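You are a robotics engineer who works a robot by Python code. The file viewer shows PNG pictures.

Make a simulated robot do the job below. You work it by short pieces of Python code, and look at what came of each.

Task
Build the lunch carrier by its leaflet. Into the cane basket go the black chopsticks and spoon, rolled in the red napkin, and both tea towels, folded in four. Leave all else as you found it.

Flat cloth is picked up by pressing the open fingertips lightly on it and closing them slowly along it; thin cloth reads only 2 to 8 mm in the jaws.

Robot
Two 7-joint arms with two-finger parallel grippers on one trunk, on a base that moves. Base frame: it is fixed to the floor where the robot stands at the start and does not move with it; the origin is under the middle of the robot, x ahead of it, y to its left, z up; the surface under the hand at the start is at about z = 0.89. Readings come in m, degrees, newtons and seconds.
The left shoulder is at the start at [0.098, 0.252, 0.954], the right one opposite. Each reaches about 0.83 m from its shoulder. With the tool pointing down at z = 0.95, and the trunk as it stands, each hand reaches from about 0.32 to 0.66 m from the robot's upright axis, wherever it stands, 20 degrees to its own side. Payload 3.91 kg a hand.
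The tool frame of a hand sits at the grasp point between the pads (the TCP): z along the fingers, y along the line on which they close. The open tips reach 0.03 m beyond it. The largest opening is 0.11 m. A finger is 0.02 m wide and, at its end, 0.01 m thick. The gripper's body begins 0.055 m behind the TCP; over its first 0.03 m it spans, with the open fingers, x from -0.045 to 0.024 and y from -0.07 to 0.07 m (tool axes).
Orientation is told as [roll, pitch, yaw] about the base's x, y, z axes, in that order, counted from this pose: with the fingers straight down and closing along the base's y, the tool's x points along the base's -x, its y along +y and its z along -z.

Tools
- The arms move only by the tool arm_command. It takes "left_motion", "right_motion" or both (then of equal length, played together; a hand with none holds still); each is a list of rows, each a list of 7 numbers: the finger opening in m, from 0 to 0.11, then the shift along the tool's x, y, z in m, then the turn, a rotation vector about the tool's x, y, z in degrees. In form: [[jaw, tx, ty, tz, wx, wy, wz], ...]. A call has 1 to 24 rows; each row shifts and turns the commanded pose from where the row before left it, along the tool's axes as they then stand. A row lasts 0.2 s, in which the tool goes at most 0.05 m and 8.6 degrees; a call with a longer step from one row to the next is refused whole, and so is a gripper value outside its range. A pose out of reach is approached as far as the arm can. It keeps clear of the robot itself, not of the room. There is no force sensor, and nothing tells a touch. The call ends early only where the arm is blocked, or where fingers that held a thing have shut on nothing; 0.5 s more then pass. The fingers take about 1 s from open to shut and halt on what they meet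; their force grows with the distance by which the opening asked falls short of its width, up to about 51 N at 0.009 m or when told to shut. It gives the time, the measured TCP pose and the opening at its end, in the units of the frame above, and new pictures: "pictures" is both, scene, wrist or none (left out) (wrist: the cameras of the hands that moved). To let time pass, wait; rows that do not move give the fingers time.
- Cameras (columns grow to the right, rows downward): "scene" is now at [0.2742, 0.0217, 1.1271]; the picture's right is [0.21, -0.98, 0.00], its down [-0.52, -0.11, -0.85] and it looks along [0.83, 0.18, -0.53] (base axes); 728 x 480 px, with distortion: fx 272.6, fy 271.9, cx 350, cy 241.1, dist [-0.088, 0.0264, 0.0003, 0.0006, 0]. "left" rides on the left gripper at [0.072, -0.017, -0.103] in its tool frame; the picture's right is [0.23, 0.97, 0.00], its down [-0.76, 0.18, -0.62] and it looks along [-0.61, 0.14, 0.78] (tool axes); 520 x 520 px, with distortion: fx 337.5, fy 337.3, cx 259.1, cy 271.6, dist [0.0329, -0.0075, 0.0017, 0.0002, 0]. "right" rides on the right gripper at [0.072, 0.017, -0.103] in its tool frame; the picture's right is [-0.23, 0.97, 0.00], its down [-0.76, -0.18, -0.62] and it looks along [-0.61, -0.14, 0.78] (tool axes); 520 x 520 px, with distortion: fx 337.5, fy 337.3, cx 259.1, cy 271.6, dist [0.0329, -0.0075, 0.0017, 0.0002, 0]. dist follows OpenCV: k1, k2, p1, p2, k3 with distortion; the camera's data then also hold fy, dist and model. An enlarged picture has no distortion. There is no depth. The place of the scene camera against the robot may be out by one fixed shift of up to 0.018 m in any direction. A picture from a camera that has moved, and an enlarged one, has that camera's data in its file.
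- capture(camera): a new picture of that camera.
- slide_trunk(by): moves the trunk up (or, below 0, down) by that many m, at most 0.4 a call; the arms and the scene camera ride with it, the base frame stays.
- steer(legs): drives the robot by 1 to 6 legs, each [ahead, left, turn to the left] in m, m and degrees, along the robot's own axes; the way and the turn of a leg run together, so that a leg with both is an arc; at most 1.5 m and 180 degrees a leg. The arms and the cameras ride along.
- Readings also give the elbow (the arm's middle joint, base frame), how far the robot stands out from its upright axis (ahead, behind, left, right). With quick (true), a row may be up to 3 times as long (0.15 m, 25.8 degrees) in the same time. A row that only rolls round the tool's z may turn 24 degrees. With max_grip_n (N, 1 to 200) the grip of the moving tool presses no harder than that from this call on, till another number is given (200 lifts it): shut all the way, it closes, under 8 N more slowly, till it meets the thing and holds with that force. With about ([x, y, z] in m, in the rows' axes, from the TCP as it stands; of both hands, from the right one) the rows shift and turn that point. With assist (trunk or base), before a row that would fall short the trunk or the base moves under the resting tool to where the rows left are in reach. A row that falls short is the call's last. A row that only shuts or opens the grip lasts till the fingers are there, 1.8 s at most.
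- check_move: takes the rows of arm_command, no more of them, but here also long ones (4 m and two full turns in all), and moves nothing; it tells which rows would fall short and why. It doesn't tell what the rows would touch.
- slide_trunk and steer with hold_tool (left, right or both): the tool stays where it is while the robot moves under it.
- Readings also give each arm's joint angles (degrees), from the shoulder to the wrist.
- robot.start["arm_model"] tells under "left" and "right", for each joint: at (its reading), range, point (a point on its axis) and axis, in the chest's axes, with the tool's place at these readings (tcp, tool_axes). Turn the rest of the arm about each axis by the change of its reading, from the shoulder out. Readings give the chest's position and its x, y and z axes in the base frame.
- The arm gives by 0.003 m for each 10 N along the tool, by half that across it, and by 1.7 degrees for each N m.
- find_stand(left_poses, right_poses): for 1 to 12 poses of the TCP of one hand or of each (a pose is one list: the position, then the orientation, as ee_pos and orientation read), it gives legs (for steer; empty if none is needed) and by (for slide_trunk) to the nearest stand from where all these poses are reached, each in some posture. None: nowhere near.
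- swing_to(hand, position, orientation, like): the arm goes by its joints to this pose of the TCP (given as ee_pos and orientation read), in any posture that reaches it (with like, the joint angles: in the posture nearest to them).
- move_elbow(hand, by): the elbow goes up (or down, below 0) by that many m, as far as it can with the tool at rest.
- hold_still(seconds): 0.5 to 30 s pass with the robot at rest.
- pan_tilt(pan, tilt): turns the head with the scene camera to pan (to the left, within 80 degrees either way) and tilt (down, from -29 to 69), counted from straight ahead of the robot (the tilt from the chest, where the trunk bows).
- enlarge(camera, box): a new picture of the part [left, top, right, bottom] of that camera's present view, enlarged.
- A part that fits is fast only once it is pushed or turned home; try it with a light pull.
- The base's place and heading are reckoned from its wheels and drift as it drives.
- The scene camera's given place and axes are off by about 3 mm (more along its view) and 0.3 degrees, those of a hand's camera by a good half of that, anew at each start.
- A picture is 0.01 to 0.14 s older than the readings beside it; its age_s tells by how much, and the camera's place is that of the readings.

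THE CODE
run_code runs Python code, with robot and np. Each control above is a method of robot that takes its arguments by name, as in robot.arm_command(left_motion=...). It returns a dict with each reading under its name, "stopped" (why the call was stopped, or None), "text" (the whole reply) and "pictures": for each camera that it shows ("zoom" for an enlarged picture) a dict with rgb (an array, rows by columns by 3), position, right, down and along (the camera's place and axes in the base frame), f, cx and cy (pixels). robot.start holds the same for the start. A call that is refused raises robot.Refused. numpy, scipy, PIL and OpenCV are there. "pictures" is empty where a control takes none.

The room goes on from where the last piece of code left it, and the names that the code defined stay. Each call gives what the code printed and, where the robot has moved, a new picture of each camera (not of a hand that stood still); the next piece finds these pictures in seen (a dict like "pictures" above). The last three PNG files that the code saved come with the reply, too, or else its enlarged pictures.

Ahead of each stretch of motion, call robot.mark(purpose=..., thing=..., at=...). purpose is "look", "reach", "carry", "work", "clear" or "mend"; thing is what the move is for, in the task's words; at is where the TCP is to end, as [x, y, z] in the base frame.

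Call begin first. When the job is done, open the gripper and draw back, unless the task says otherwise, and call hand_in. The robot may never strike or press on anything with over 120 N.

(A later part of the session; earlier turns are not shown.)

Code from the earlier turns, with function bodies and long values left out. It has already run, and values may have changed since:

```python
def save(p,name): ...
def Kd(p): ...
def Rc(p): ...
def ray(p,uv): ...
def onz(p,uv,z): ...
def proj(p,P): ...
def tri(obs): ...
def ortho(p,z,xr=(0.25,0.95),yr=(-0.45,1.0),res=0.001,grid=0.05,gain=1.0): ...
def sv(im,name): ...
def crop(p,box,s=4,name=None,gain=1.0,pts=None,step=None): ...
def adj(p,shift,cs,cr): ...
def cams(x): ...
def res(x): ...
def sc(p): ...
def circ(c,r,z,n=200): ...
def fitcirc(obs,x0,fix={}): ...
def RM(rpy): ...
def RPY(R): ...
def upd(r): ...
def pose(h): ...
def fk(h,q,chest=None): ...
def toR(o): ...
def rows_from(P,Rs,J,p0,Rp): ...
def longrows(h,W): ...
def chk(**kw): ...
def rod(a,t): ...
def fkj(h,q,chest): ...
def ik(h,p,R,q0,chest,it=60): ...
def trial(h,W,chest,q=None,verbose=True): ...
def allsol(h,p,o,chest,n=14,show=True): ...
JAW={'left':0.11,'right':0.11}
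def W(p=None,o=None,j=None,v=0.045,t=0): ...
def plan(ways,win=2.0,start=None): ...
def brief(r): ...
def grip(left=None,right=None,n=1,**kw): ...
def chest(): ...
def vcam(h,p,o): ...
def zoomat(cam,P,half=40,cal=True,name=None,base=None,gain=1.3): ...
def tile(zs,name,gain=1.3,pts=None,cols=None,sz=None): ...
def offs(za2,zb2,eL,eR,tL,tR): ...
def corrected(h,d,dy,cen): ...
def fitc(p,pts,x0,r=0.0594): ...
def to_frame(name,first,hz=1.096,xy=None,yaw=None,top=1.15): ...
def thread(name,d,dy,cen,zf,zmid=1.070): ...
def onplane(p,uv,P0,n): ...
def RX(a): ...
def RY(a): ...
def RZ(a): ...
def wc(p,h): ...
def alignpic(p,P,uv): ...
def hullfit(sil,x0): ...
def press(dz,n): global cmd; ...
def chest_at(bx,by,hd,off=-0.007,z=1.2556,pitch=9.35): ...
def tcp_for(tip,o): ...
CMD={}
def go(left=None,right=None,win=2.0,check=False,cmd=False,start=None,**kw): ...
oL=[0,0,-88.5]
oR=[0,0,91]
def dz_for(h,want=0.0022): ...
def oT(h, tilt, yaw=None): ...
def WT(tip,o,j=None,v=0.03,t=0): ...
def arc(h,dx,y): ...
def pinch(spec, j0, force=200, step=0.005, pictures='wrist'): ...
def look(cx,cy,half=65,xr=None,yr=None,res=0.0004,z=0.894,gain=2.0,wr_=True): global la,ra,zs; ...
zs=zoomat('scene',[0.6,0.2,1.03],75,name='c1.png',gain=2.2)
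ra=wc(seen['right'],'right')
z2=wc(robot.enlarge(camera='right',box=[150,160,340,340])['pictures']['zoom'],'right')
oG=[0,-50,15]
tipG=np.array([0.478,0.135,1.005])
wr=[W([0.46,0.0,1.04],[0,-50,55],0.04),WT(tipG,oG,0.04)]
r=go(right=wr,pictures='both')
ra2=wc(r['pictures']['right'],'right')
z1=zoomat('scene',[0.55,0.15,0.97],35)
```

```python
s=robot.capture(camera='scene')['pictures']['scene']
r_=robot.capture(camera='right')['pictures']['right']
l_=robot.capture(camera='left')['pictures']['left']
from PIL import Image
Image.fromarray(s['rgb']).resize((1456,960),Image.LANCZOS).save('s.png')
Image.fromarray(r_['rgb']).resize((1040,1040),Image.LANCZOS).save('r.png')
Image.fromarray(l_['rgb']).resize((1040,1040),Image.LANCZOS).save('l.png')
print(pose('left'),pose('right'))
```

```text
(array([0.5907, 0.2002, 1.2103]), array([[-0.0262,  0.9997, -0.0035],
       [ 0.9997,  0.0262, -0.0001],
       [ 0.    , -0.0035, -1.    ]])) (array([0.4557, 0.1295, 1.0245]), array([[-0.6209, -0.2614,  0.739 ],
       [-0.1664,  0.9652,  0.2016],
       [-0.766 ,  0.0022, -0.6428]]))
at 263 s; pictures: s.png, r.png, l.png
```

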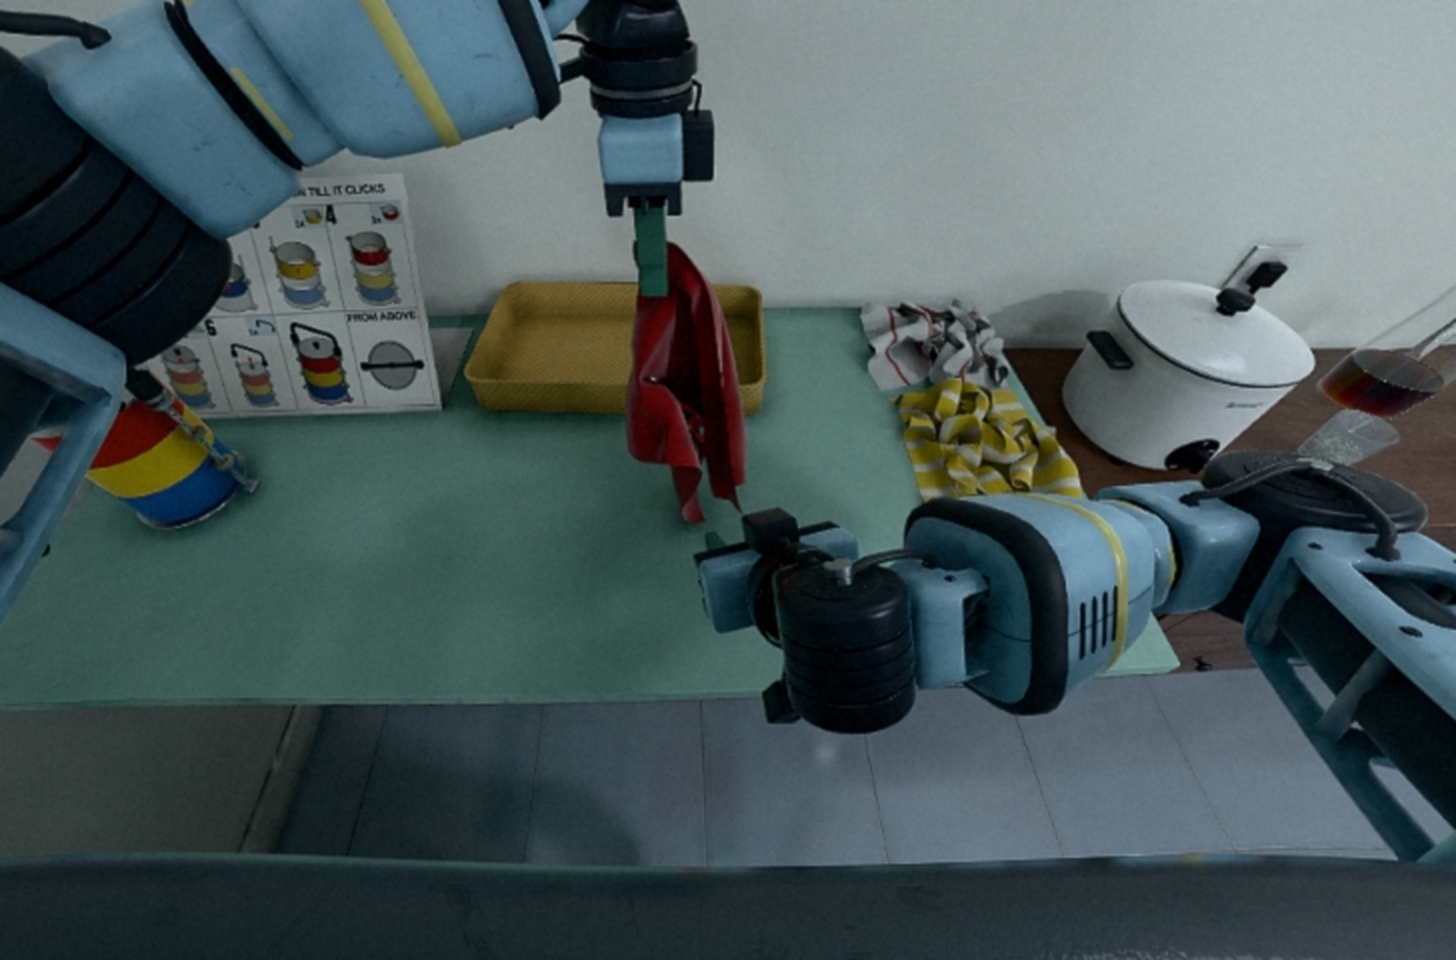

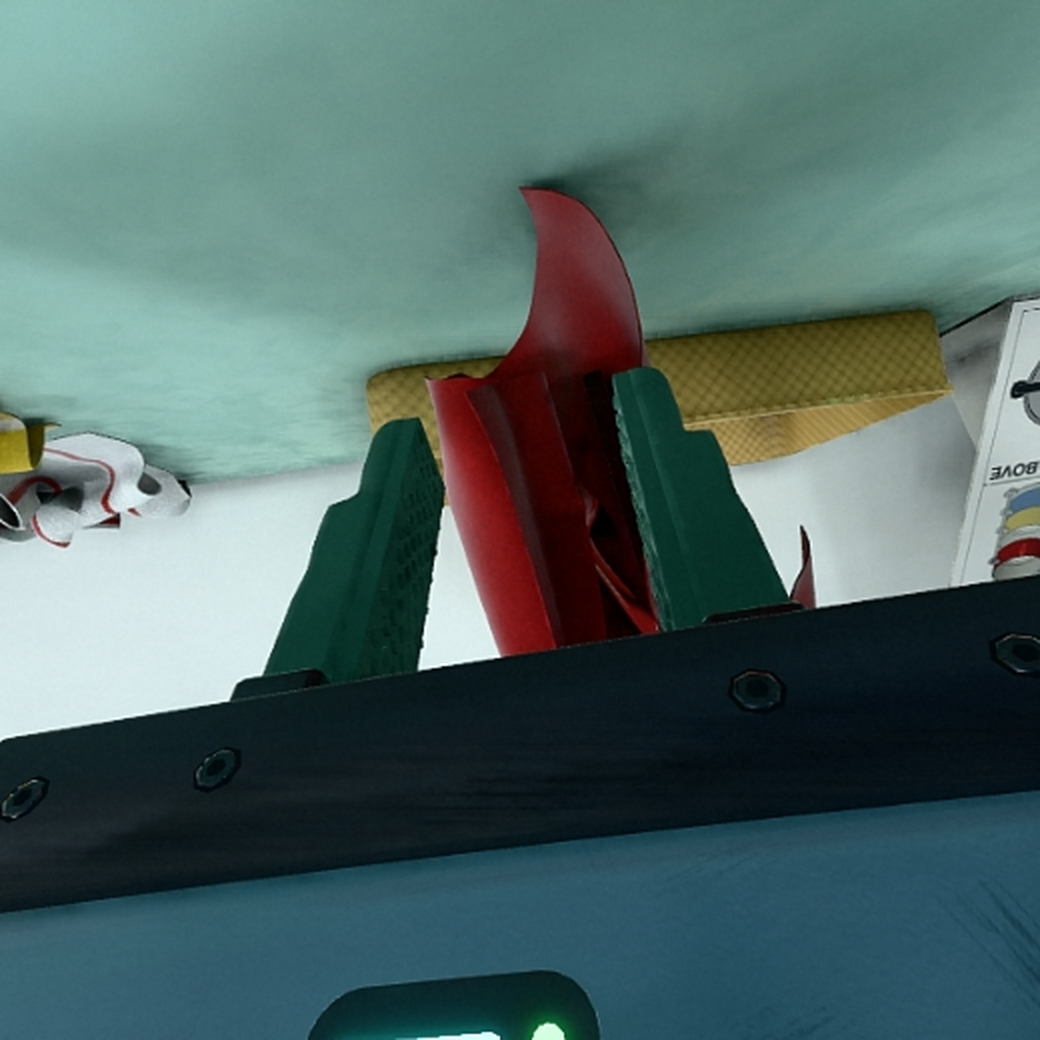

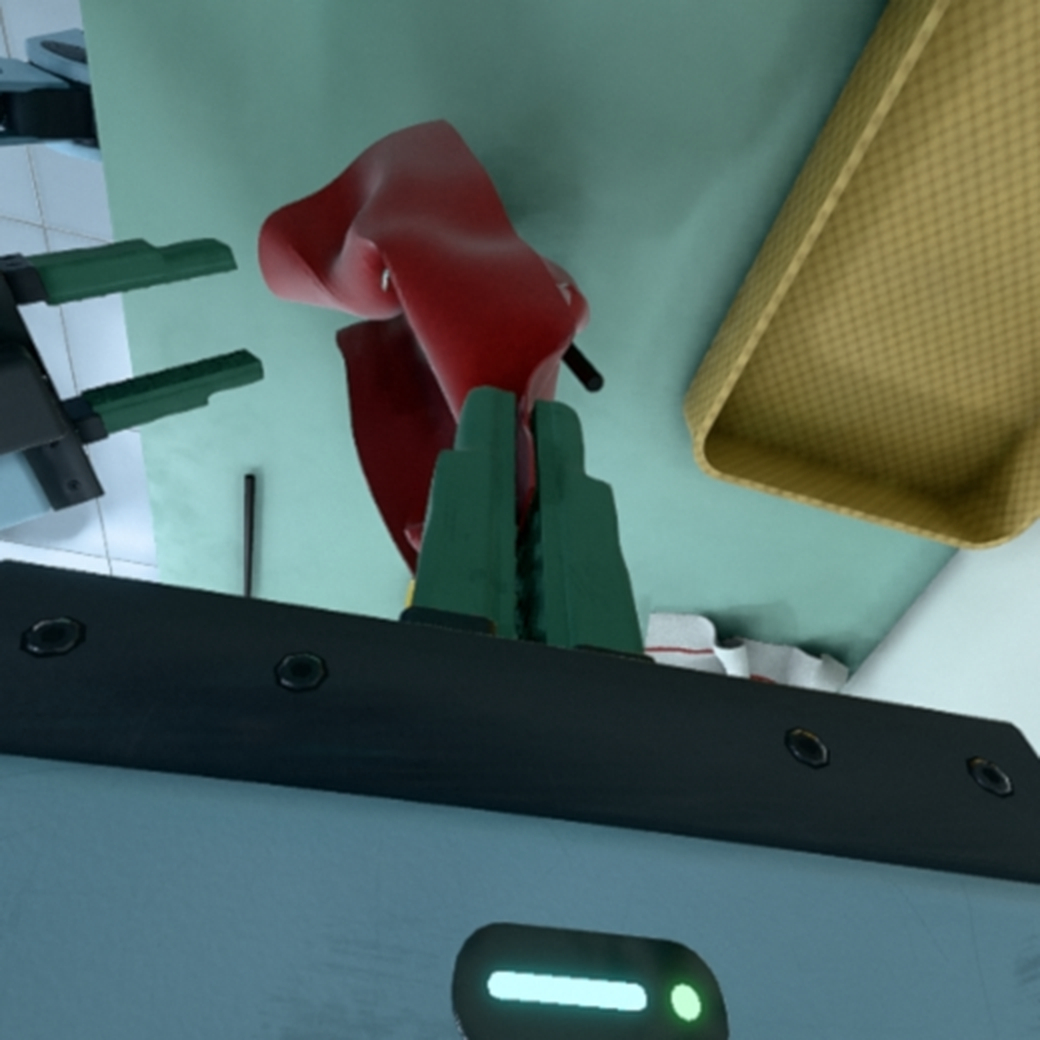

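```python
print(tri([(wc(l_,'left'),(168.5,166)),(wc(r_,'right'),(235,195))]))
print(tri([(sc(s),(370,254.5)),(wc(r_,'right'),(235,195))]))
print(tri([(sc(s),(370,254.5)),(wc(l_,'left'),(168.5,166))]))
print(tri([(sc(s),(370,254.5)),(wc(r_,'right'),(214,189))]))
print(tri([(wc(l_,'left'),(168.5,166)),(wc(r_,'right'),(214,189))]))
p,R=pose('right')
tips=[p+R@np.array([0,sg*0.02,0.03]) for sg in (1,-1)]
print(tips, proj(wc(l_,'left'),tips), proj(wc(r_,'right'),tips))
z1=robot.enlarge(camera='right',box=[170,130,350,310])['pictures']['zoom']
z2=robot.enlarge(camera='left',box=[90,80,270,260])['pictures']['zoom']
z3=zoomat('scene',[0.55,0.16,1.02],80)
tile([z1,z2],'a.png',1.5); tile([z3],'b.png',2.0)
```

```text
(array([0.5163, 0.1265, 0.9847]), [0.0003, 0.0003])
(array([0.5144, 0.1276, 0.9848]), [0.001, 0.001])
(array([0.5158, 0.1272, 0.9837]), [0.0014, 0.0014])
(array([0.5206, 0.1219, 0.9773]), [0.0059, 0.0059])
(array([0.5155, 0.1193, 0.9782]), [0.0038, 0.0038])
[array([0.4726, 0.1549, 1.0053]), array([0.4831, 0.1162, 1.0052])] [[115.518  131.1644]
 [127.434  175.2868]] [[311.2484 203.879 ]
 [222.9904 222.0049]]
at 263 s; pictures: a.png, b.png
```

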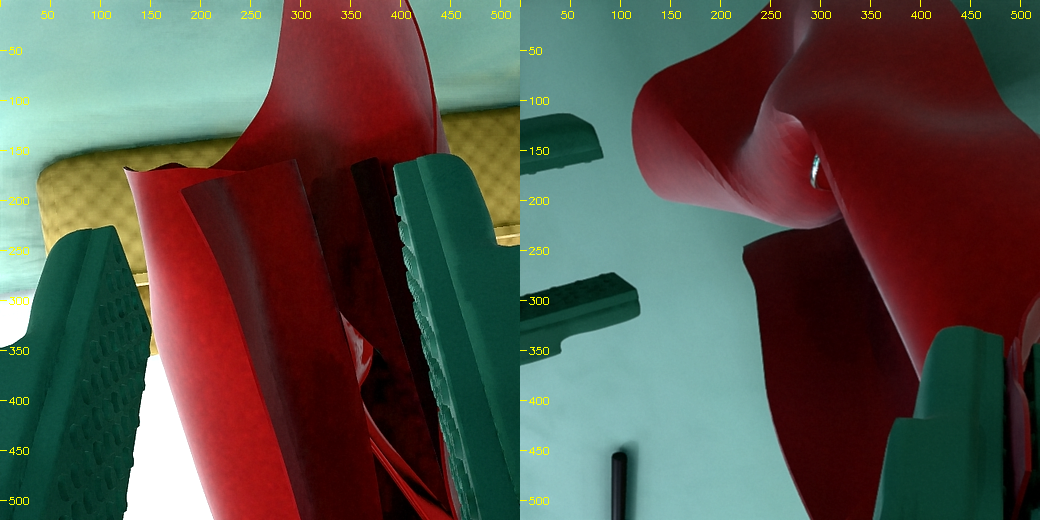

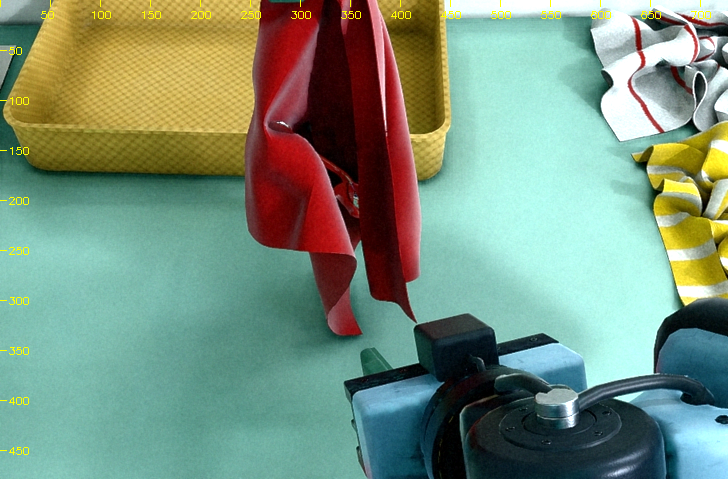

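```python
print(tri([(wc(z1,'right'),(182,188)),(z3,(415,321))]))
print(tri([(wc(z1,'right'),(295,160)),(z3,(372,297))]))
print(tri([(wc(z1,'right'),(125,168)),(z3,(418,278))]))
print(tri([(wc(z1,'right'),(240,172)),(z3,(398,303))]))
print(oG if 'oG' in globals() else None)
print(CMD['left'][0],CMD['right'][0],JAW)
```

```text
(array([0.5087, 0.1259, 0.9865]), [0.0009, 0.0009])
(array([0.5367, 0.1538, 0.976 ]), [0.0012, 0.0012])
(array([0.5623, 0.1187, 0.9648]), [0.0017, 0.0017])
(array([0.5277, 0.138 , 0.9801]), [0.0009, 0.0009])
[0, -50, 15]
[0.59 0.2  1.21] [0.4558 0.1291 1.0243] {'left': 0.0, 'right': 0.04000000000000001}
at 263 s; pictures: none, as the robot has not moved
```

```python
oG2=[0,-50,24]
tip=[0.529,0.140,0.985]
robot.mark(purpose='mend',thing='red napkin',at=list(map(float,tcp_for(tip,oG2))))
r=go(right=[WT([0.505,0.133,0.992],[0,-50,20],0.04,v=0.03),WT(tip,oG2,0.036,v=0.02)])
r=grip(right=0.0,pictures='both')
ra=robot.capture(camera='right')['pictures']['right']; la=robot.capture(camera='left')['pictures']['left']
tile([ra,la],'a.png',1.5)
z3=zoomat('scene',[0.55,0.16,1.02],80); tile([z3],'b.png',2.0)
```

```text
t 264.6 stopped None
 left [0.591, 0.2003, 1.2097] [-0.3, 0.0, -88.5] gap 0.003 q [110, 9, -81, 69, 97, -104, -27]
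 right [0.5088, 0.1309, 1.0045] [0.1, -50.2, 23.4] gap 0.0375 q [79, 33, -95, 126, 18, -74, 80] right joints allow a turn about the tool's z of: [160.0, -310.0]
  lag right [0.0008 0.0002 0.0002]
t 265.6 stopped None
 left [0.5909, 0.2002, 1.2102] [-0.2, 0.0, -88.5] gap 0.003 q [110, 9, -81, 69, 97, -104, -27]
 right [0.5086, 0.1309, 1.0048] [0.2, -50.3, 23.9] gap 0.0016 q [80, 33, -95, 126, 18, -73, 80] right joints allow a turn about the tool's z of: [160.0, -310.0]
at 266 s; pictures: scene, right, a.png, b.png
```

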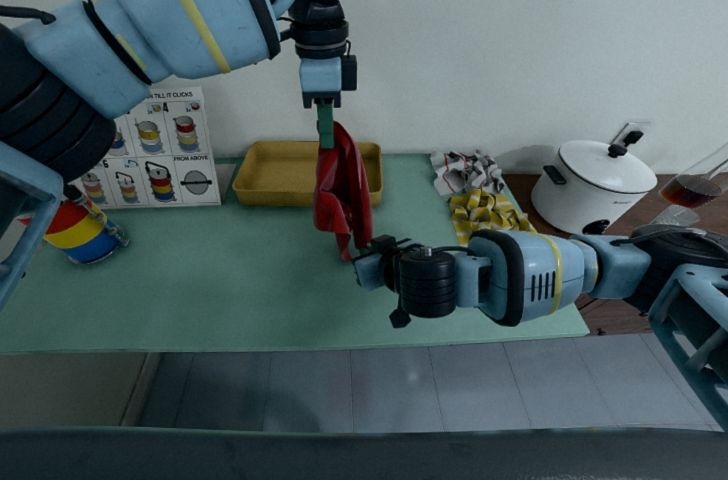

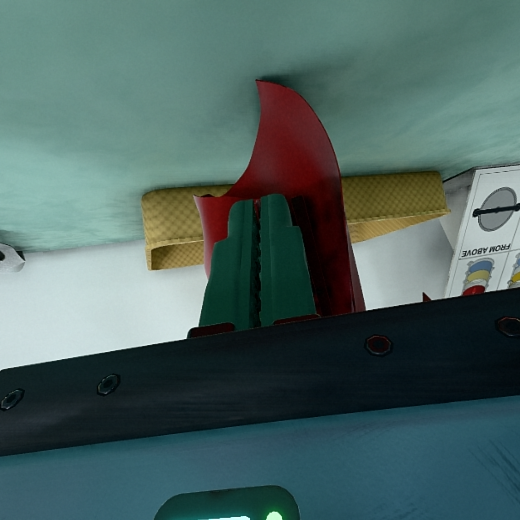

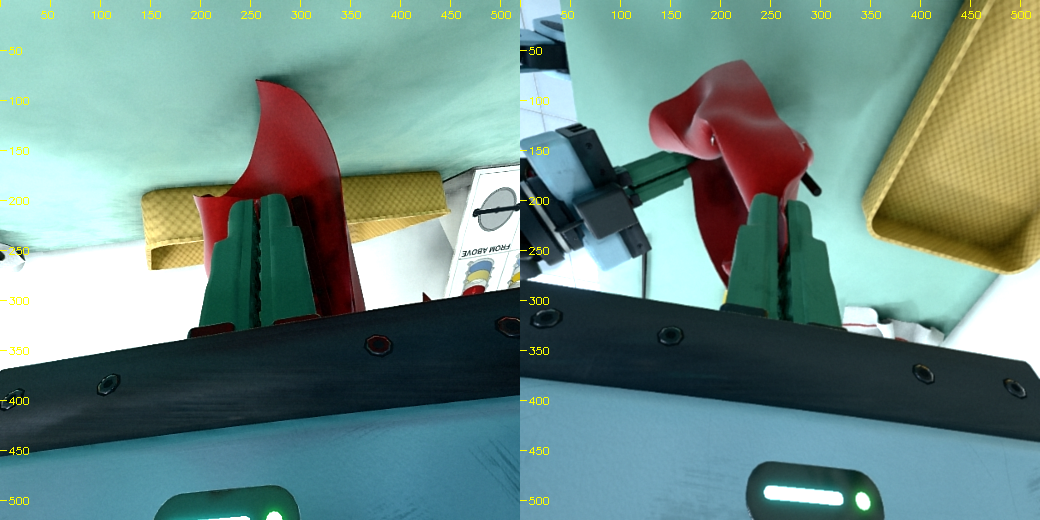

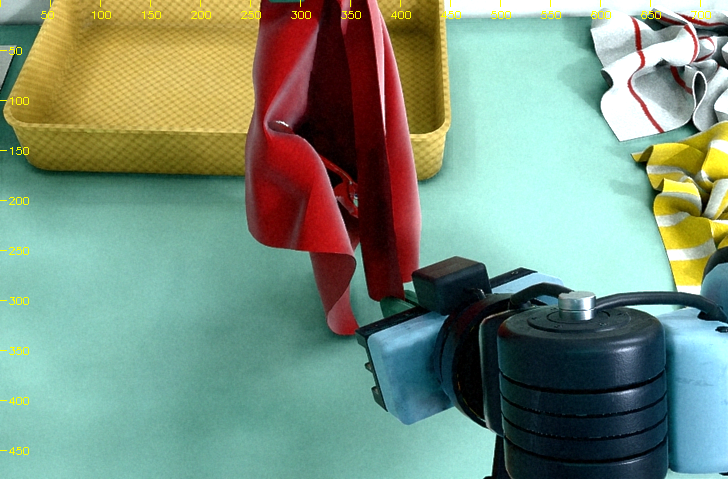

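```python
L=[WT([0.56,0.23,1.18],oL,0,v=0.04),WT([0.52,0.265,1.182],oL,0,v=0.04),WT([0.49,0.29,1.185],oL,0,v=0.04)]
R_=[WT([0.51,0.075,1.04],[0,-35,45],0,v=0.04),WT([0.495,0.05,1.12],[0,-18,70],0,v=0.04),WT([0.49,0.05,1.185],oR,0,v=0.04)]
print(trial('left',[(w['p'],w['o']) for w in L],chest()))
print(trial('right',[(w['p'],w['o']) for w in R_],chest()))
go(left=L,right=R_,check=True)
```

```text
[0.56 0.23 1.21] [0, 0, -88.5] err 0.000 marg 24 j6 [123.  17. -99.  82. 113. -91. -25.] elbow [0.4  0.49 1.38]
   [0.52  0.265 1.212] [0, 0, -88.5] err 0.000 marg 26 j6 [ 127.   25. -101.   95.  115.  -89.  -21.] elbow [0.38 0.54 1.39]
   [0.49  0.29  1.215] [0, 0, -88.5] err 0.000 marg 26 j6 [ 129.   31. -101.  104.  116.  -89.  -18.] elbow [0.36 0.57 1.4 ]
[(np.float64(3.1890451594576765e-16), np.float64(23.668720475789414)), (np.float64(7.003439295533595e-17), np.float64(25.89961150479536)), (np.float64(1.3835080034766508e-16), np.float64(25.96601093807533))]
   [0.4978 0.0628 1.0646] [0, -35, 45] err 0.000 marg 16 j4 [ 95.  49. -92. 128.  63. -60.  41.] elbow [ 0.34 -0.31  1.24]
   [0.4918 0.0413 1.1485] [0, -18, 70] err 0.000 marg 28 j4 [110.  45. -90. 116. 100. -76.   1.] elbow [ 0.35 -0.29  1.3 ]
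   [0.49  0.05  1.215] [0, 0, 91] err 0.000 marg 25 j6 [127.  32. -99. 104. 115. -90. -21.] elbow [ 0.36 -0.23  1.39]
[(np.float64(3.4662335474641986e-16), np.float64(15.698259458571755)), (np.float64(5.115186745615193e-16), np.float64(27.800292104438114)), (np.float64(2.5792584714078907e-16), np.float64(24.885982542526833))]
13 rows; every row is in reach
at 266 s; pictures: scene
```

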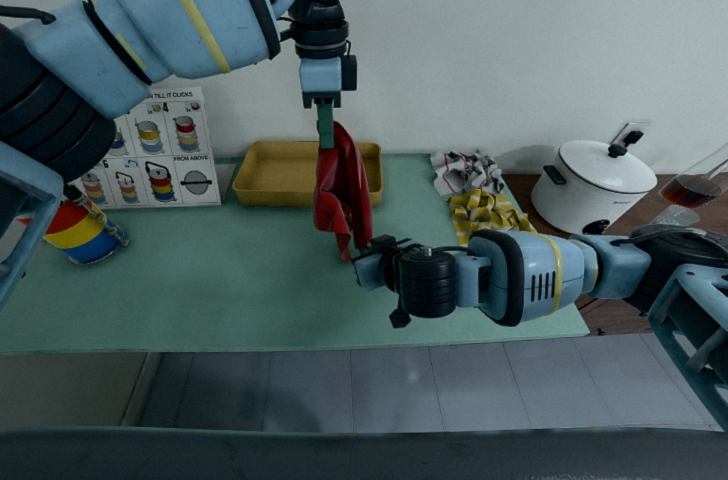

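```python
robot.mark(purpose='mend',thing='red napkin',at=[0.49,0.05,1.215])
r=go(left=L,right=R_)
z3=zoomat('scene',[0.49,0.17,1.04],110); tile([z3],'b.png',2.0)
```

```text
t 268.8 stopped None
 left [0.4905, 0.2902, 1.2151] [-0.3, -0.1, -88.5] gap 0.003 q [116, 32, -85, 104, 108, -100, -14]
 right [0.4904, 0.0507, 1.2156] [0.3, 0.2, 90.9] gap 0.0016 q [120, 32, -90, 103, 110, -97, -18] left joints allow a turn about the tool's z of: [160.0, -220.0] right joints allow a turn about the tool's z of: [220.0, -150.0]
  lag left [0.0005 0.0002 0.0001]
  lag right [0.0004 0.0007 0.0006]
at 270 s; pictures: scene, right, left, b.png
```

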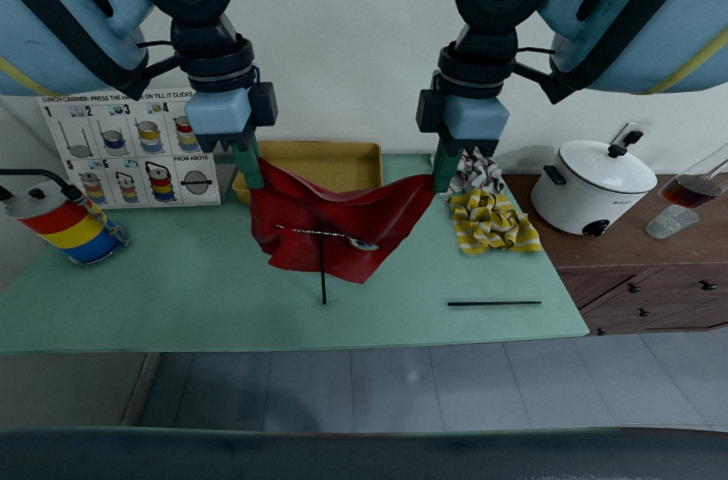

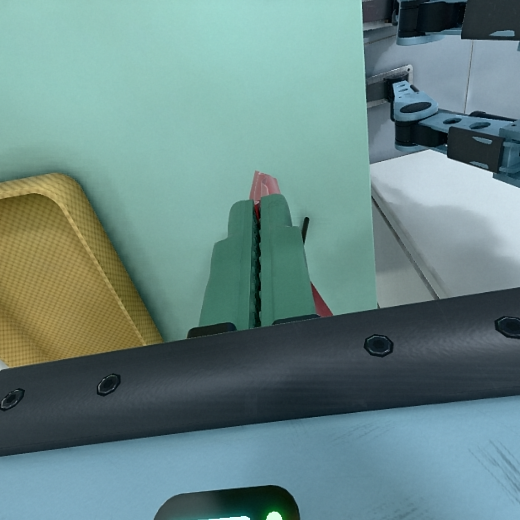

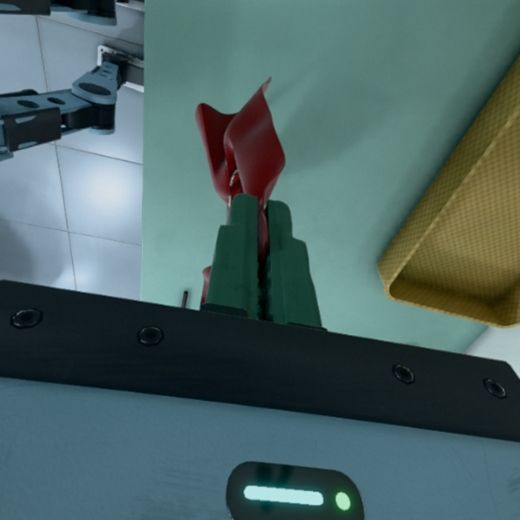

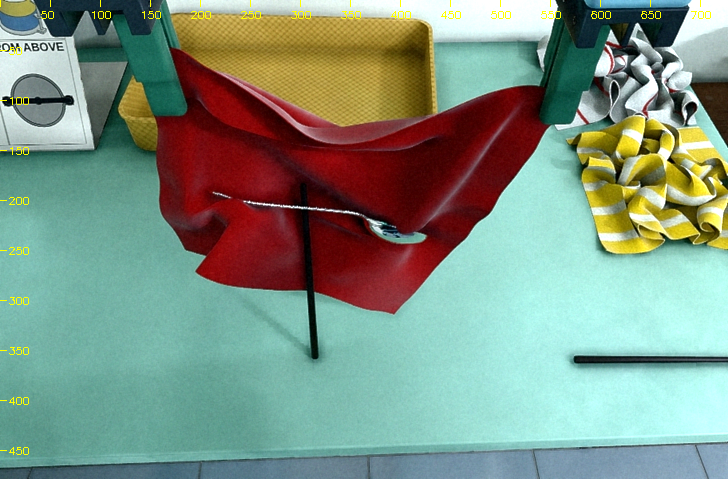

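```python
s=robot.capture(camera='scene')['pictures']['scene']
ra=robot.capture(camera='right')['pictures']['right']; la=robot.capture(camera='left')['pictures']['left']
za=sc(robot.enlarge(camera='scene',box=[255,200,395,292])['pictures']['zoom'])
zb=sc(robot.enlarge(camera='scene',box=[270,205,350,258])['pictures']['zoom'])
zc=sc(robot.enlarge(camera='scene',box=[320,215,400,268])['pictures']['zoom'])
tile([za],'a.png',2.3); tile([zb,zc],'b.png',2.5)
zl=robot.enlarge(camera='left',box=[170,70,320,220])['pictures']['zoom']
zr=robot.enlarge(camera='right',box=[220,160,380,320])['pictures']['zoom']
tile([zl,zr],'c.png',1.5)
print(tri([(sc(s),(325,304)),(wc(ra,'right'),(307,217))]))
```

```text
(array([0.4572, 0.2244, 0.8857]), [0.0046, 0.0046])
at 270 s; pictures: a.png, b.png, c.png
```

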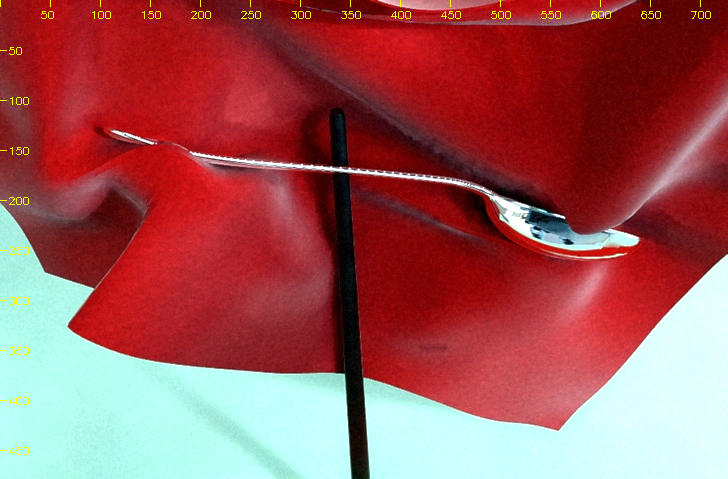

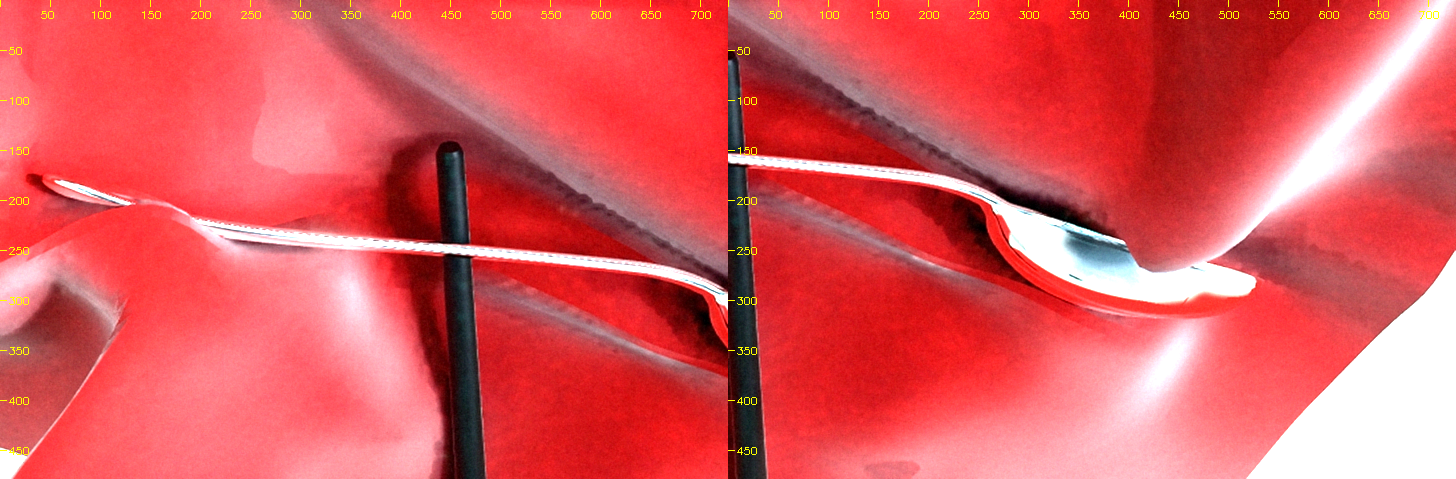

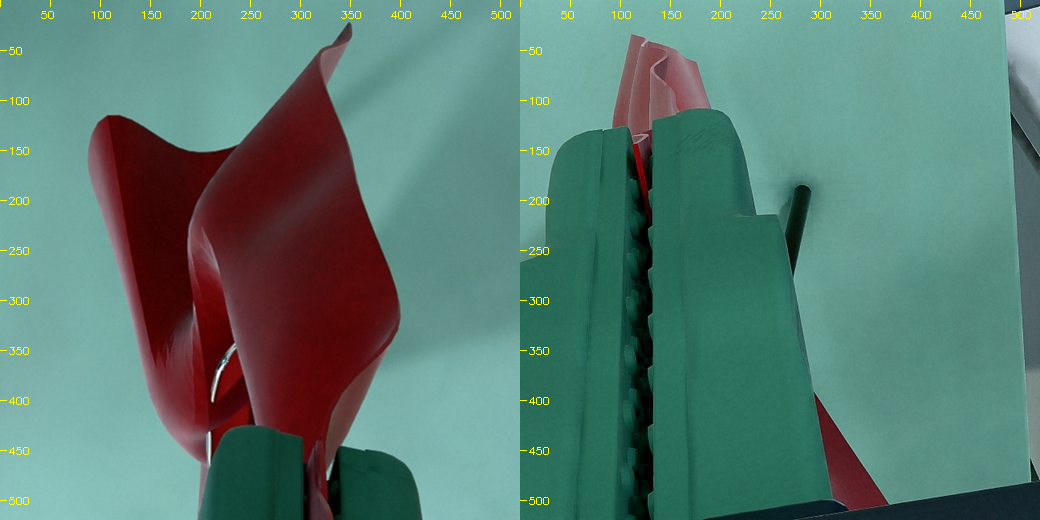

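```python
path=[(0.492,1.165,0.295,0.045),(0.53,1.12,0.30,0.04),(0.60,1.05,0.30,0.038),(0.67,0.985,0.30,0.038),(0.70,0.955,0.30,0.038)]
L=[WT([x,yl,z],oL,0,v=0.022) for x,z,yl,yr in path]
R_=[WT([x,yr,z+0.004],oR,0,v=0.022) for x,z,yl,yr in path]
go(left=L,right=R_,check=True)
print(trial('left',[(w['p'],w['o']) for w in L],chest()))
```

```text
17 rows; every row is in reach
   [0.492 0.295 1.195] [0, 0, -88.5] err 0.000 marg 26 j6 [125.  33. -99. 106. 112. -89. -17.] elbow [0.37 0.58 1.38]
   [0.53 0.3  1.15] [0, 0, -88.5] err 0.000 marg 30 j6 [ 120.   31. -103.  100.  107.  -85.  -22.] elbow [0.38 0.57 1.36]
   [0.6  0.3  1.08] [0, 0, -88.5] err 0.000 marg 33 j6 [ 110.   25. -103.   83.  101.  -82.  -32.] elbow [0.41 0.54 1.3 ]
   [0.67  0.3   1.015] [0, 0, -88.5] err 0.000 marg 34 j6 [  99.   16. -101.   59.   96.  -81.  -46.] elbow [0.43 0.48 1.25]
   [0.7   0.3   0.985] [0, 0, -88.5] err 0.000 marg 31 j2 [ 94.   8. -97.  41.  92. -81. -55.] elbow [0.43 0.44 1.22]
[(np.float64(2.2409421623942915e-16), np.float64(25.867475737941135)), (np.float64(2.3124135564206453e-16), np.float64(29.56608596351863)), (np.float64(4.2518712895600953e-16), np.float64(32.513336737997605)), (np.float64(3.60432866170131e-16), np.float64(33.82383418626904)), (np.float64(6.699336299751358e-16), np.float64(31.388314985534812))]
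at 270 s; pictures: scene
```

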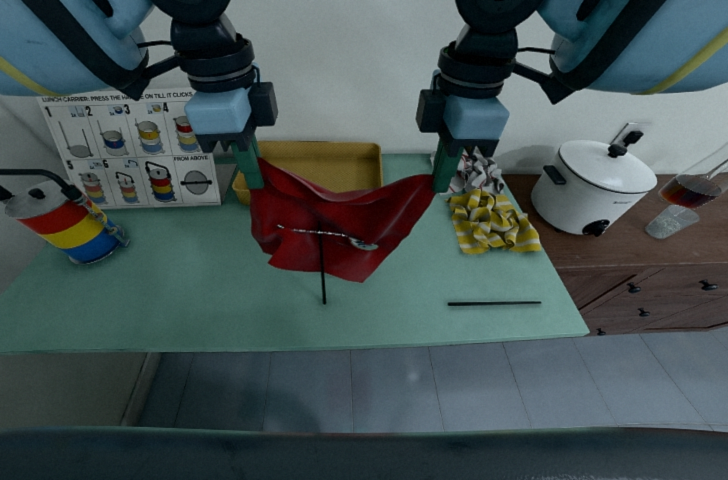

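```python
robot.mark(purpose='mend',thing='red napkin',at=[0.70,0.038,0.989])
r=go(left=L,right=R_)
z3=zoomat('scene',[0.58,0.17,0.9],70); tile([z3],'b.png',2.0)
sv(ortho(z3,0.894,xr=(0.40,0.76),yr=(-0.04,0.38),res=0.0005,grid=0.02,gain=2.0),'o2.png')
```

```text
t 274.0 stopped None
 left [0.7001, 0.3011, 0.9866] [0.2, 0.5, -88.7] gap 0.0029 q [93, 9, -93, 42, 88, -83, -55]
 right [0.7, 0.0365, 0.989] [-0.1, 0.3, 91.0] gap 0.0016 q [95, 8, -98, 41, 94, -81, -58] left joints allow a turn about the tool's z of: [110.0, -220.0] right joints allow a turn about the tool's z of: [230.0, -110.0]
  lag left [0.0001 0.0011 0.0016]
  lag right [ 0.     -0.0015 -0.    ]
at 274 s; pictures: scene, right, left, b.png, o2.png
```

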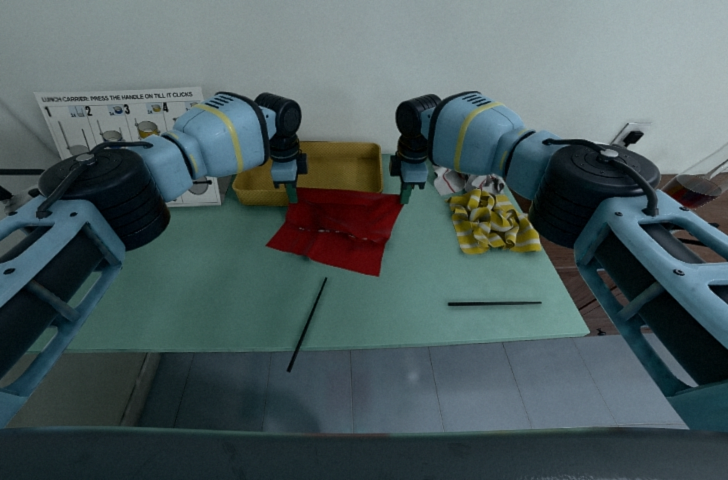

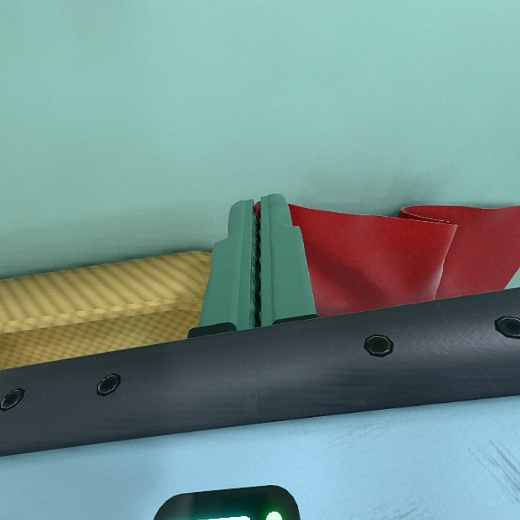

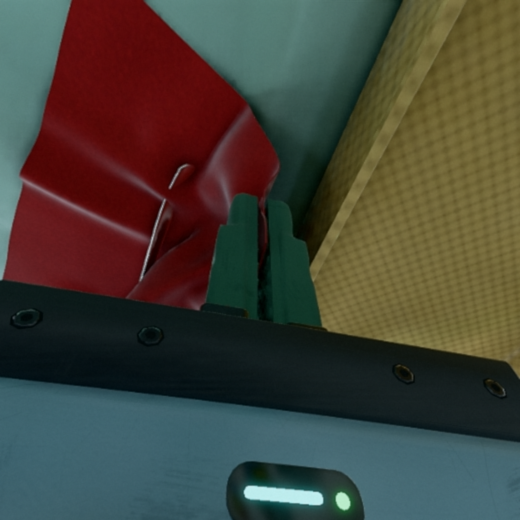

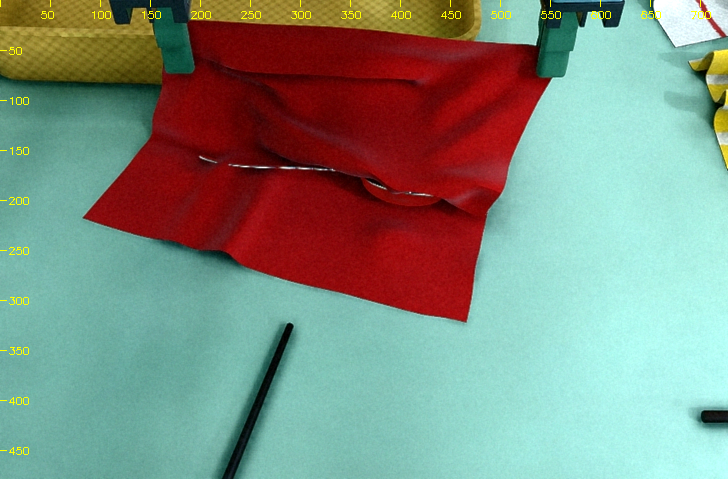

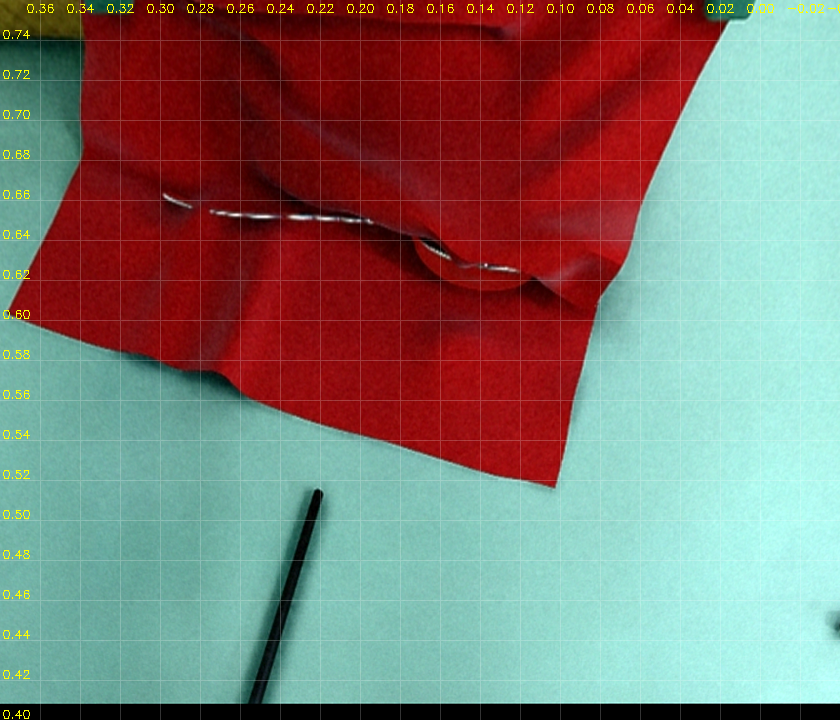

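```python
s=sc(robot.capture(camera='scene')['pictures']['scene'])
za=zoomat('scene',[0.64,0.21,0.9],32)
zl=robot.enlarge(camera='left',box=[110,140,270,300])['pictures']['zoom']
tile([za,zl],'a.png',2.0)
zb=zoomat('scene',[0.41,0.25,0.9],60); tile([zb],'b.png',1.5)
print(onz(s,(326,278),0.894),onz(s,(289,371),0.894))
print(onz(s,(449,304),0.894),onz(s,(541,302),0.894))
```

```text
[0.5131 0.2214 0.894 ] [0.3155 0.2798 0.894 ]
[ 0.4487 -0.043   0.894 ] [ 0.4497 -0.2512  0.894 ]
at 274 s; pictures: a.png, b.png
```

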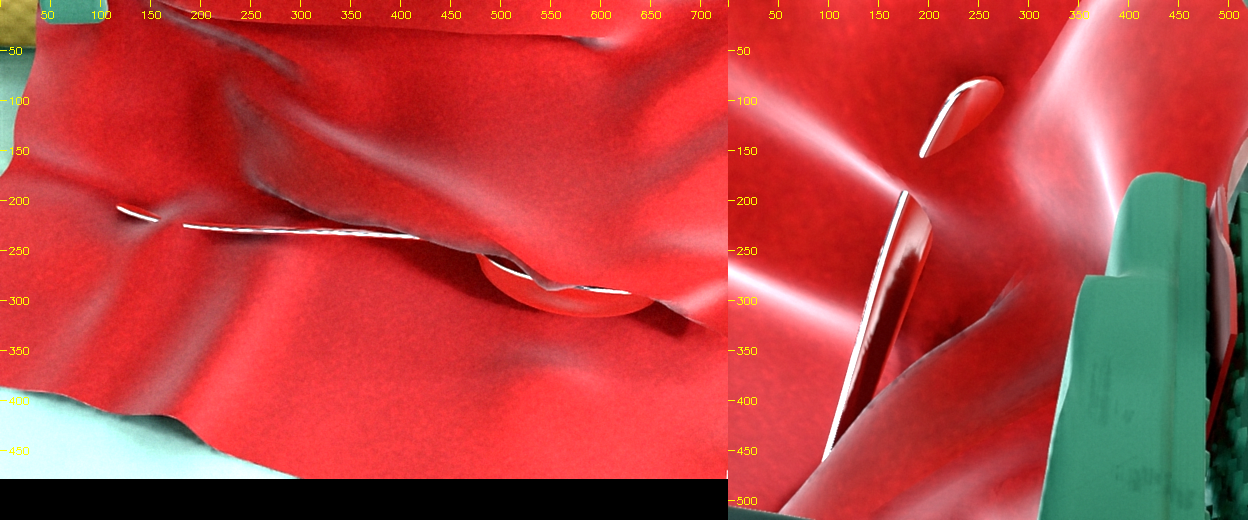

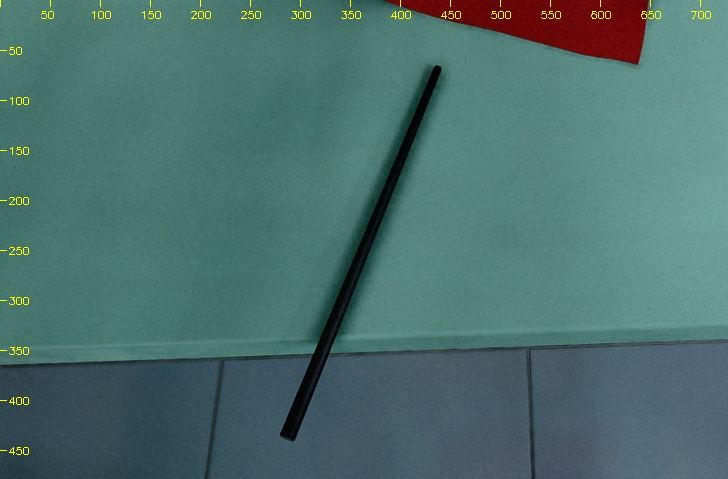

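```python
oL2=RX(-12)@oT('left',20); oR2=oT('right',24)
L=[WT([0.715,0.305,0.98],RX(-5)@oT('left',8),0,v=0.025),WT([0.755,0.305,0.978],oL2,0,v=0.025)]
R_=[WT([0.725,0.042,0.98],oT('right',10),0,v=0.025),WT([0.775,0.042,0.965],oR2,0,v=0.025)]
trial('left',[(w['p'],w['o']) for w in L],chest()); trial('right',[(w['p'],w['o']) for w in R_],chest())
robot.mark(purpose='mend',thing='red napkin',at=list(map(float,R_[-1]['p'])))
r=go(left=L,right=R_)
z3=zoomat('scene',[0.65,0.17,0.9],50); tile([z3],'b.png',2.0)
```

```text
[0.7108 0.3076 1.0096]  err 0.000 marg 39 j6 [ 94.  16. -91.  54.  87. -76. -50.] elbow [0.42 0.49 1.22]
   [0.7447 0.3109 1.0056]  err 0.000 marg 43 j2 [ 91.  20. -87.  57.  80. -63. -48.] elbow [0.42 0.51 1.21]
   [0.7198 0.042  1.0095]  err 0.000 marg 35 j2 [ 96.  12. -96.  49.  85. -75. -52.] elbow [ 0.43 -0.12  1.23]
   [0.7628 0.042  0.9924]  err 0.000 marg 34 j2 [ 92.  11. -93.  48.  72. -63. -49.] elbow [ 0.42 -0.12  1.21]
t 275.8 stopped None
 left [0.7449, 0.3108, 1.005] [19.7, -12.6, -88.6] gap 0.003 q [92, 20, -91, 57, 83, -61, -48]
 right [0.7633, 0.0427, 0.9925] [-24.1, 0.1, 90.8] gap 0.0016 q [96, 11, -103, 48, 80, -59, -48] left joints allow a turn about the tool's z of: [120.0, -220.0] right joints allow a turn about the tool's z of: [220.0, -120.0]
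  lag left [ 0.0002 -0.0001 -0.0006]
  lag right [0.0005 0.0007 0.0001]
at 276 s; pictures: scene, right, left, b.png
```

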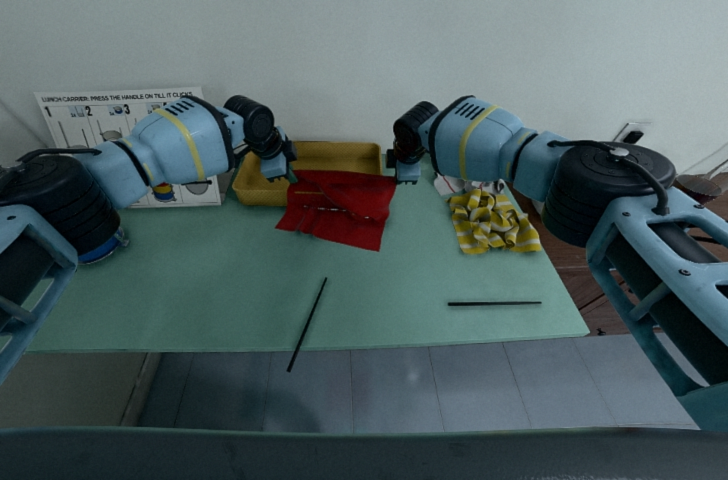

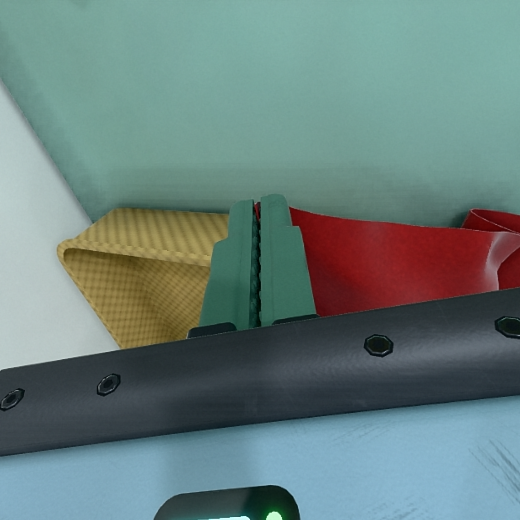

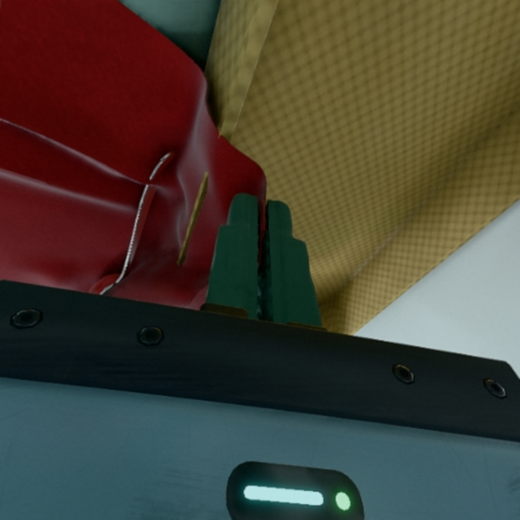

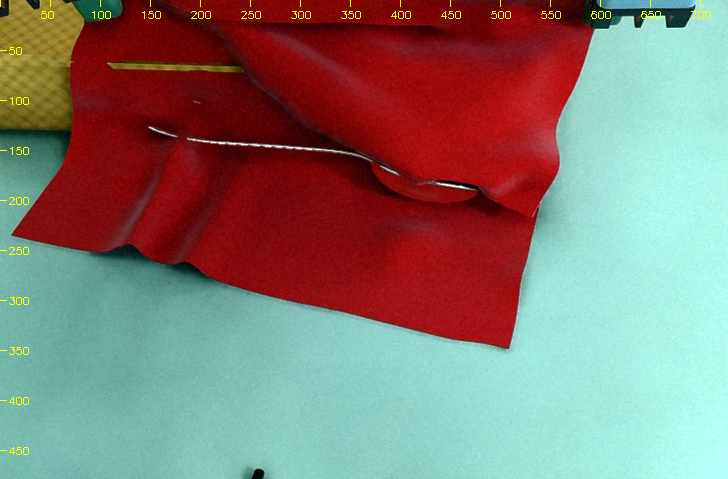

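```python
PL=[(0.735,1.05,10,-6,0.035),(0.66,1.17,0,0,0.045),(0.55,1.205,0,0,0.04),(0.505,1.19,0,0,0.025),(0.51,1.15,0,0,0.022),(0.545,1.085,0,0,0.028),(0.61,1.0,0,0,0.028),(0.665,0.94,0,0,0.025),(0.69,0.912,0,0,0.018)]
L=[WT([x,0.303,z],RX(ln)@oT('left',t),0,v=v) for x,z,t,ln,v in PL]
R_=[WT([x+(0.015 if i==0 else 0),0.042,z+(0 if i==0 else 0.004)],oT('right',t),0,v=v) for i,(x,z,t,ln,v) in enumerate(PL)]
trial('left',[(w['p'],w['o']) for w in L],chest()); trial('right',[(w['p'],w['o']) for w in R_],chest())
```

```text
[0.7298 0.3061 1.0794]  err 0.000 marg 36 j6 [101.  14. -91.  49.  91. -79. -53.] elbow [0.43 0.48 1.26]
   [0.66  0.303 1.2  ]  err 0.000 marg 20 j6 [ 118.   15. -102.   57.  109.  -95.  -48.] elbow [0.41 0.48 1.36]
   [0.55  0.303 1.235]  err 0.000 marg 23 j6 [ 129.   28. -103.   89.  116.  -92.  -29.] elbow [0.37 0.55 1.4 ]
   [0.505 0.303 1.22 ]  err 0.000 marg 25 j6 [ 129.   32. -102.  101.  116.  -90.  -22.] elbow [0.36 0.57 1.4 ]
   [0.51  0.303 1.18 ]  err 0.000 marg 28 j6 [ 125.   33. -103.  103.  111.  -87.  -21.] elbow [0.37 0.58 1.38]
   [0.545 0.303 1.115]  err 0.000 marg 32 j6 [ 116.   31. -104.   98.  104.  -83.  -24.] elbow [0.39 0.57 1.33]
   [0.61  0.303 1.03 ]  err 0.000 marg 35 j6 [ 104.   25. -103.   81.   96.  -80.  -33.] elbow [0.41 0.53 1.27]
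   [0.665 0.303 0.97 ]  err 0.000 marg 37 j6 [ 94.  16. -99.  59.  92. -78. -45.] elbow [0.42 0.49 1.22]
   [0.69  0.303 0.942]  err 0.000 marg 33 j2 [ 90.  10. -96.  44.  89. -78. -54.] elbow [0.43 0.45 1.2 ]
   [0.7448 0.042  1.0795]  err 0.000 marg 28 j2 [102.   5. -94.  35.  90. -81. -61.] elbow [ 0.43 -0.08  1.27]
   [0.66  0.042 1.204]  err 0.000 marg 20 j6 [ 119.   14. -102.   55.  110.  -95.  -51.] elbow [ 0.41 -0.13  1.36]
   [0.55  0.042 1.239]  err 0.000 marg 23 j6 [ 129.   27. -103.   88.  117.  -92.  -33.] elbow [ 0.37 -0.2   1.4 ]
   [0.505 0.042 1.224]  err 0.000 marg 25 j6 [ 130.   31. -102.  100.  116.  -90.  -25.] elbow [ 0.36 -0.23  1.4 ]
   [0.51  0.042 1.184]  err 0.000 marg 28 j6 [ 125.   32. -103.  102.  112.  -87.  -24.] elbow [ 0.37 -0.23  1.38]
   [0.545 0.042 1.119]  err 0.000 marg 32 j6 [ 116.   30. -104.   97.  104.  -83.  -27.] elbow [ 0.39 -0.22  1.34]
   [0.61  0.042 1.034]  err 0.000 marg 35 j6 [ 104.   24. -103.   80.   96.  -80.  -36.] elbow [ 0.41 -0.19  1.27]
   [0.665 0.042 0.974]  err 0.000 marg 36 j6 [ 95.  15. -99.  58.  92. -79. -48.] elbow [ 0.42 -0.14  1.22]
   [0.69  0.042 0.946]  err 0.000 marg 32 j2 [ 90.   9. -96.  43.  89. -79. -57.] elbow [ 0.42 -0.1   1.2 ]
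at 276 s; pictures: none, as the robot has not moved
```

```python
robot.mark(purpose='mend',thing='red napkin',at=[0.69,0.042,0.946])
r=go(left=L[:4],right=R_[:4],pictures='scene')
z3=zoomat('scene',[0.49,0.17,1.04],110); tile([z3],'a.png',2.0)
if not r['stopped']:
    r=go(left=L[4:],right=R_[4:])
z3=zoomat('scene',[0.58,0.17,0.9],60); tile([z3],'b.png',2.0)
sv(ortho(z3,0.894,xr=(0.42,0.76),yr=(-0.02,0.38),res=0.0005,grid=0.02,gain=2.0),'o2.png')
```

```text
t 278.8 stopped None
 left [0.5044, 0.3038, 1.2204] [0.1, -0.4, -88.0] gap 0.003 q [116, 33, -84, 102, 107, -101, -17]
 right [0.5047, 0.041, 1.2248] [-0.2, 0.1, 91.0] gap 0.0016 q [119, 32, -88, 100, 109, -99, -21] left joints allow a turn about the tool's z of: [150.0, -220.0] right joints allow a turn about the tool's z of: [220.0, -150.0]
  lag left [-0.0006  0.0008  0.0004]
  lag right [-0.0003 -0.001   0.0008]
t 283.1 stopped None
 left [0.6898, 0.3028, 0.9412] [0.2, 0.0, -88.8] gap 0.003 q [89, 10, -94, 44, 87, -78, -54]
 right [0.6887, 0.0431, 0.9448] [0.3, 0.1, 91.0] gap 0.0016 q [90, 8, -98, 42, 91, -78, -57] left joints allow a turn about the tool's z of: [110.0, -220.0] right joints allow a turn about the tool's z of: [230.0, -110.0]
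  lag left [-0.0002 -0.0002 -0.0008]
  lag right [-0.0013  0.0011 -0.0012]
at 283 s; pictures: scene, right, left, a.png, b.png, o2.png
```

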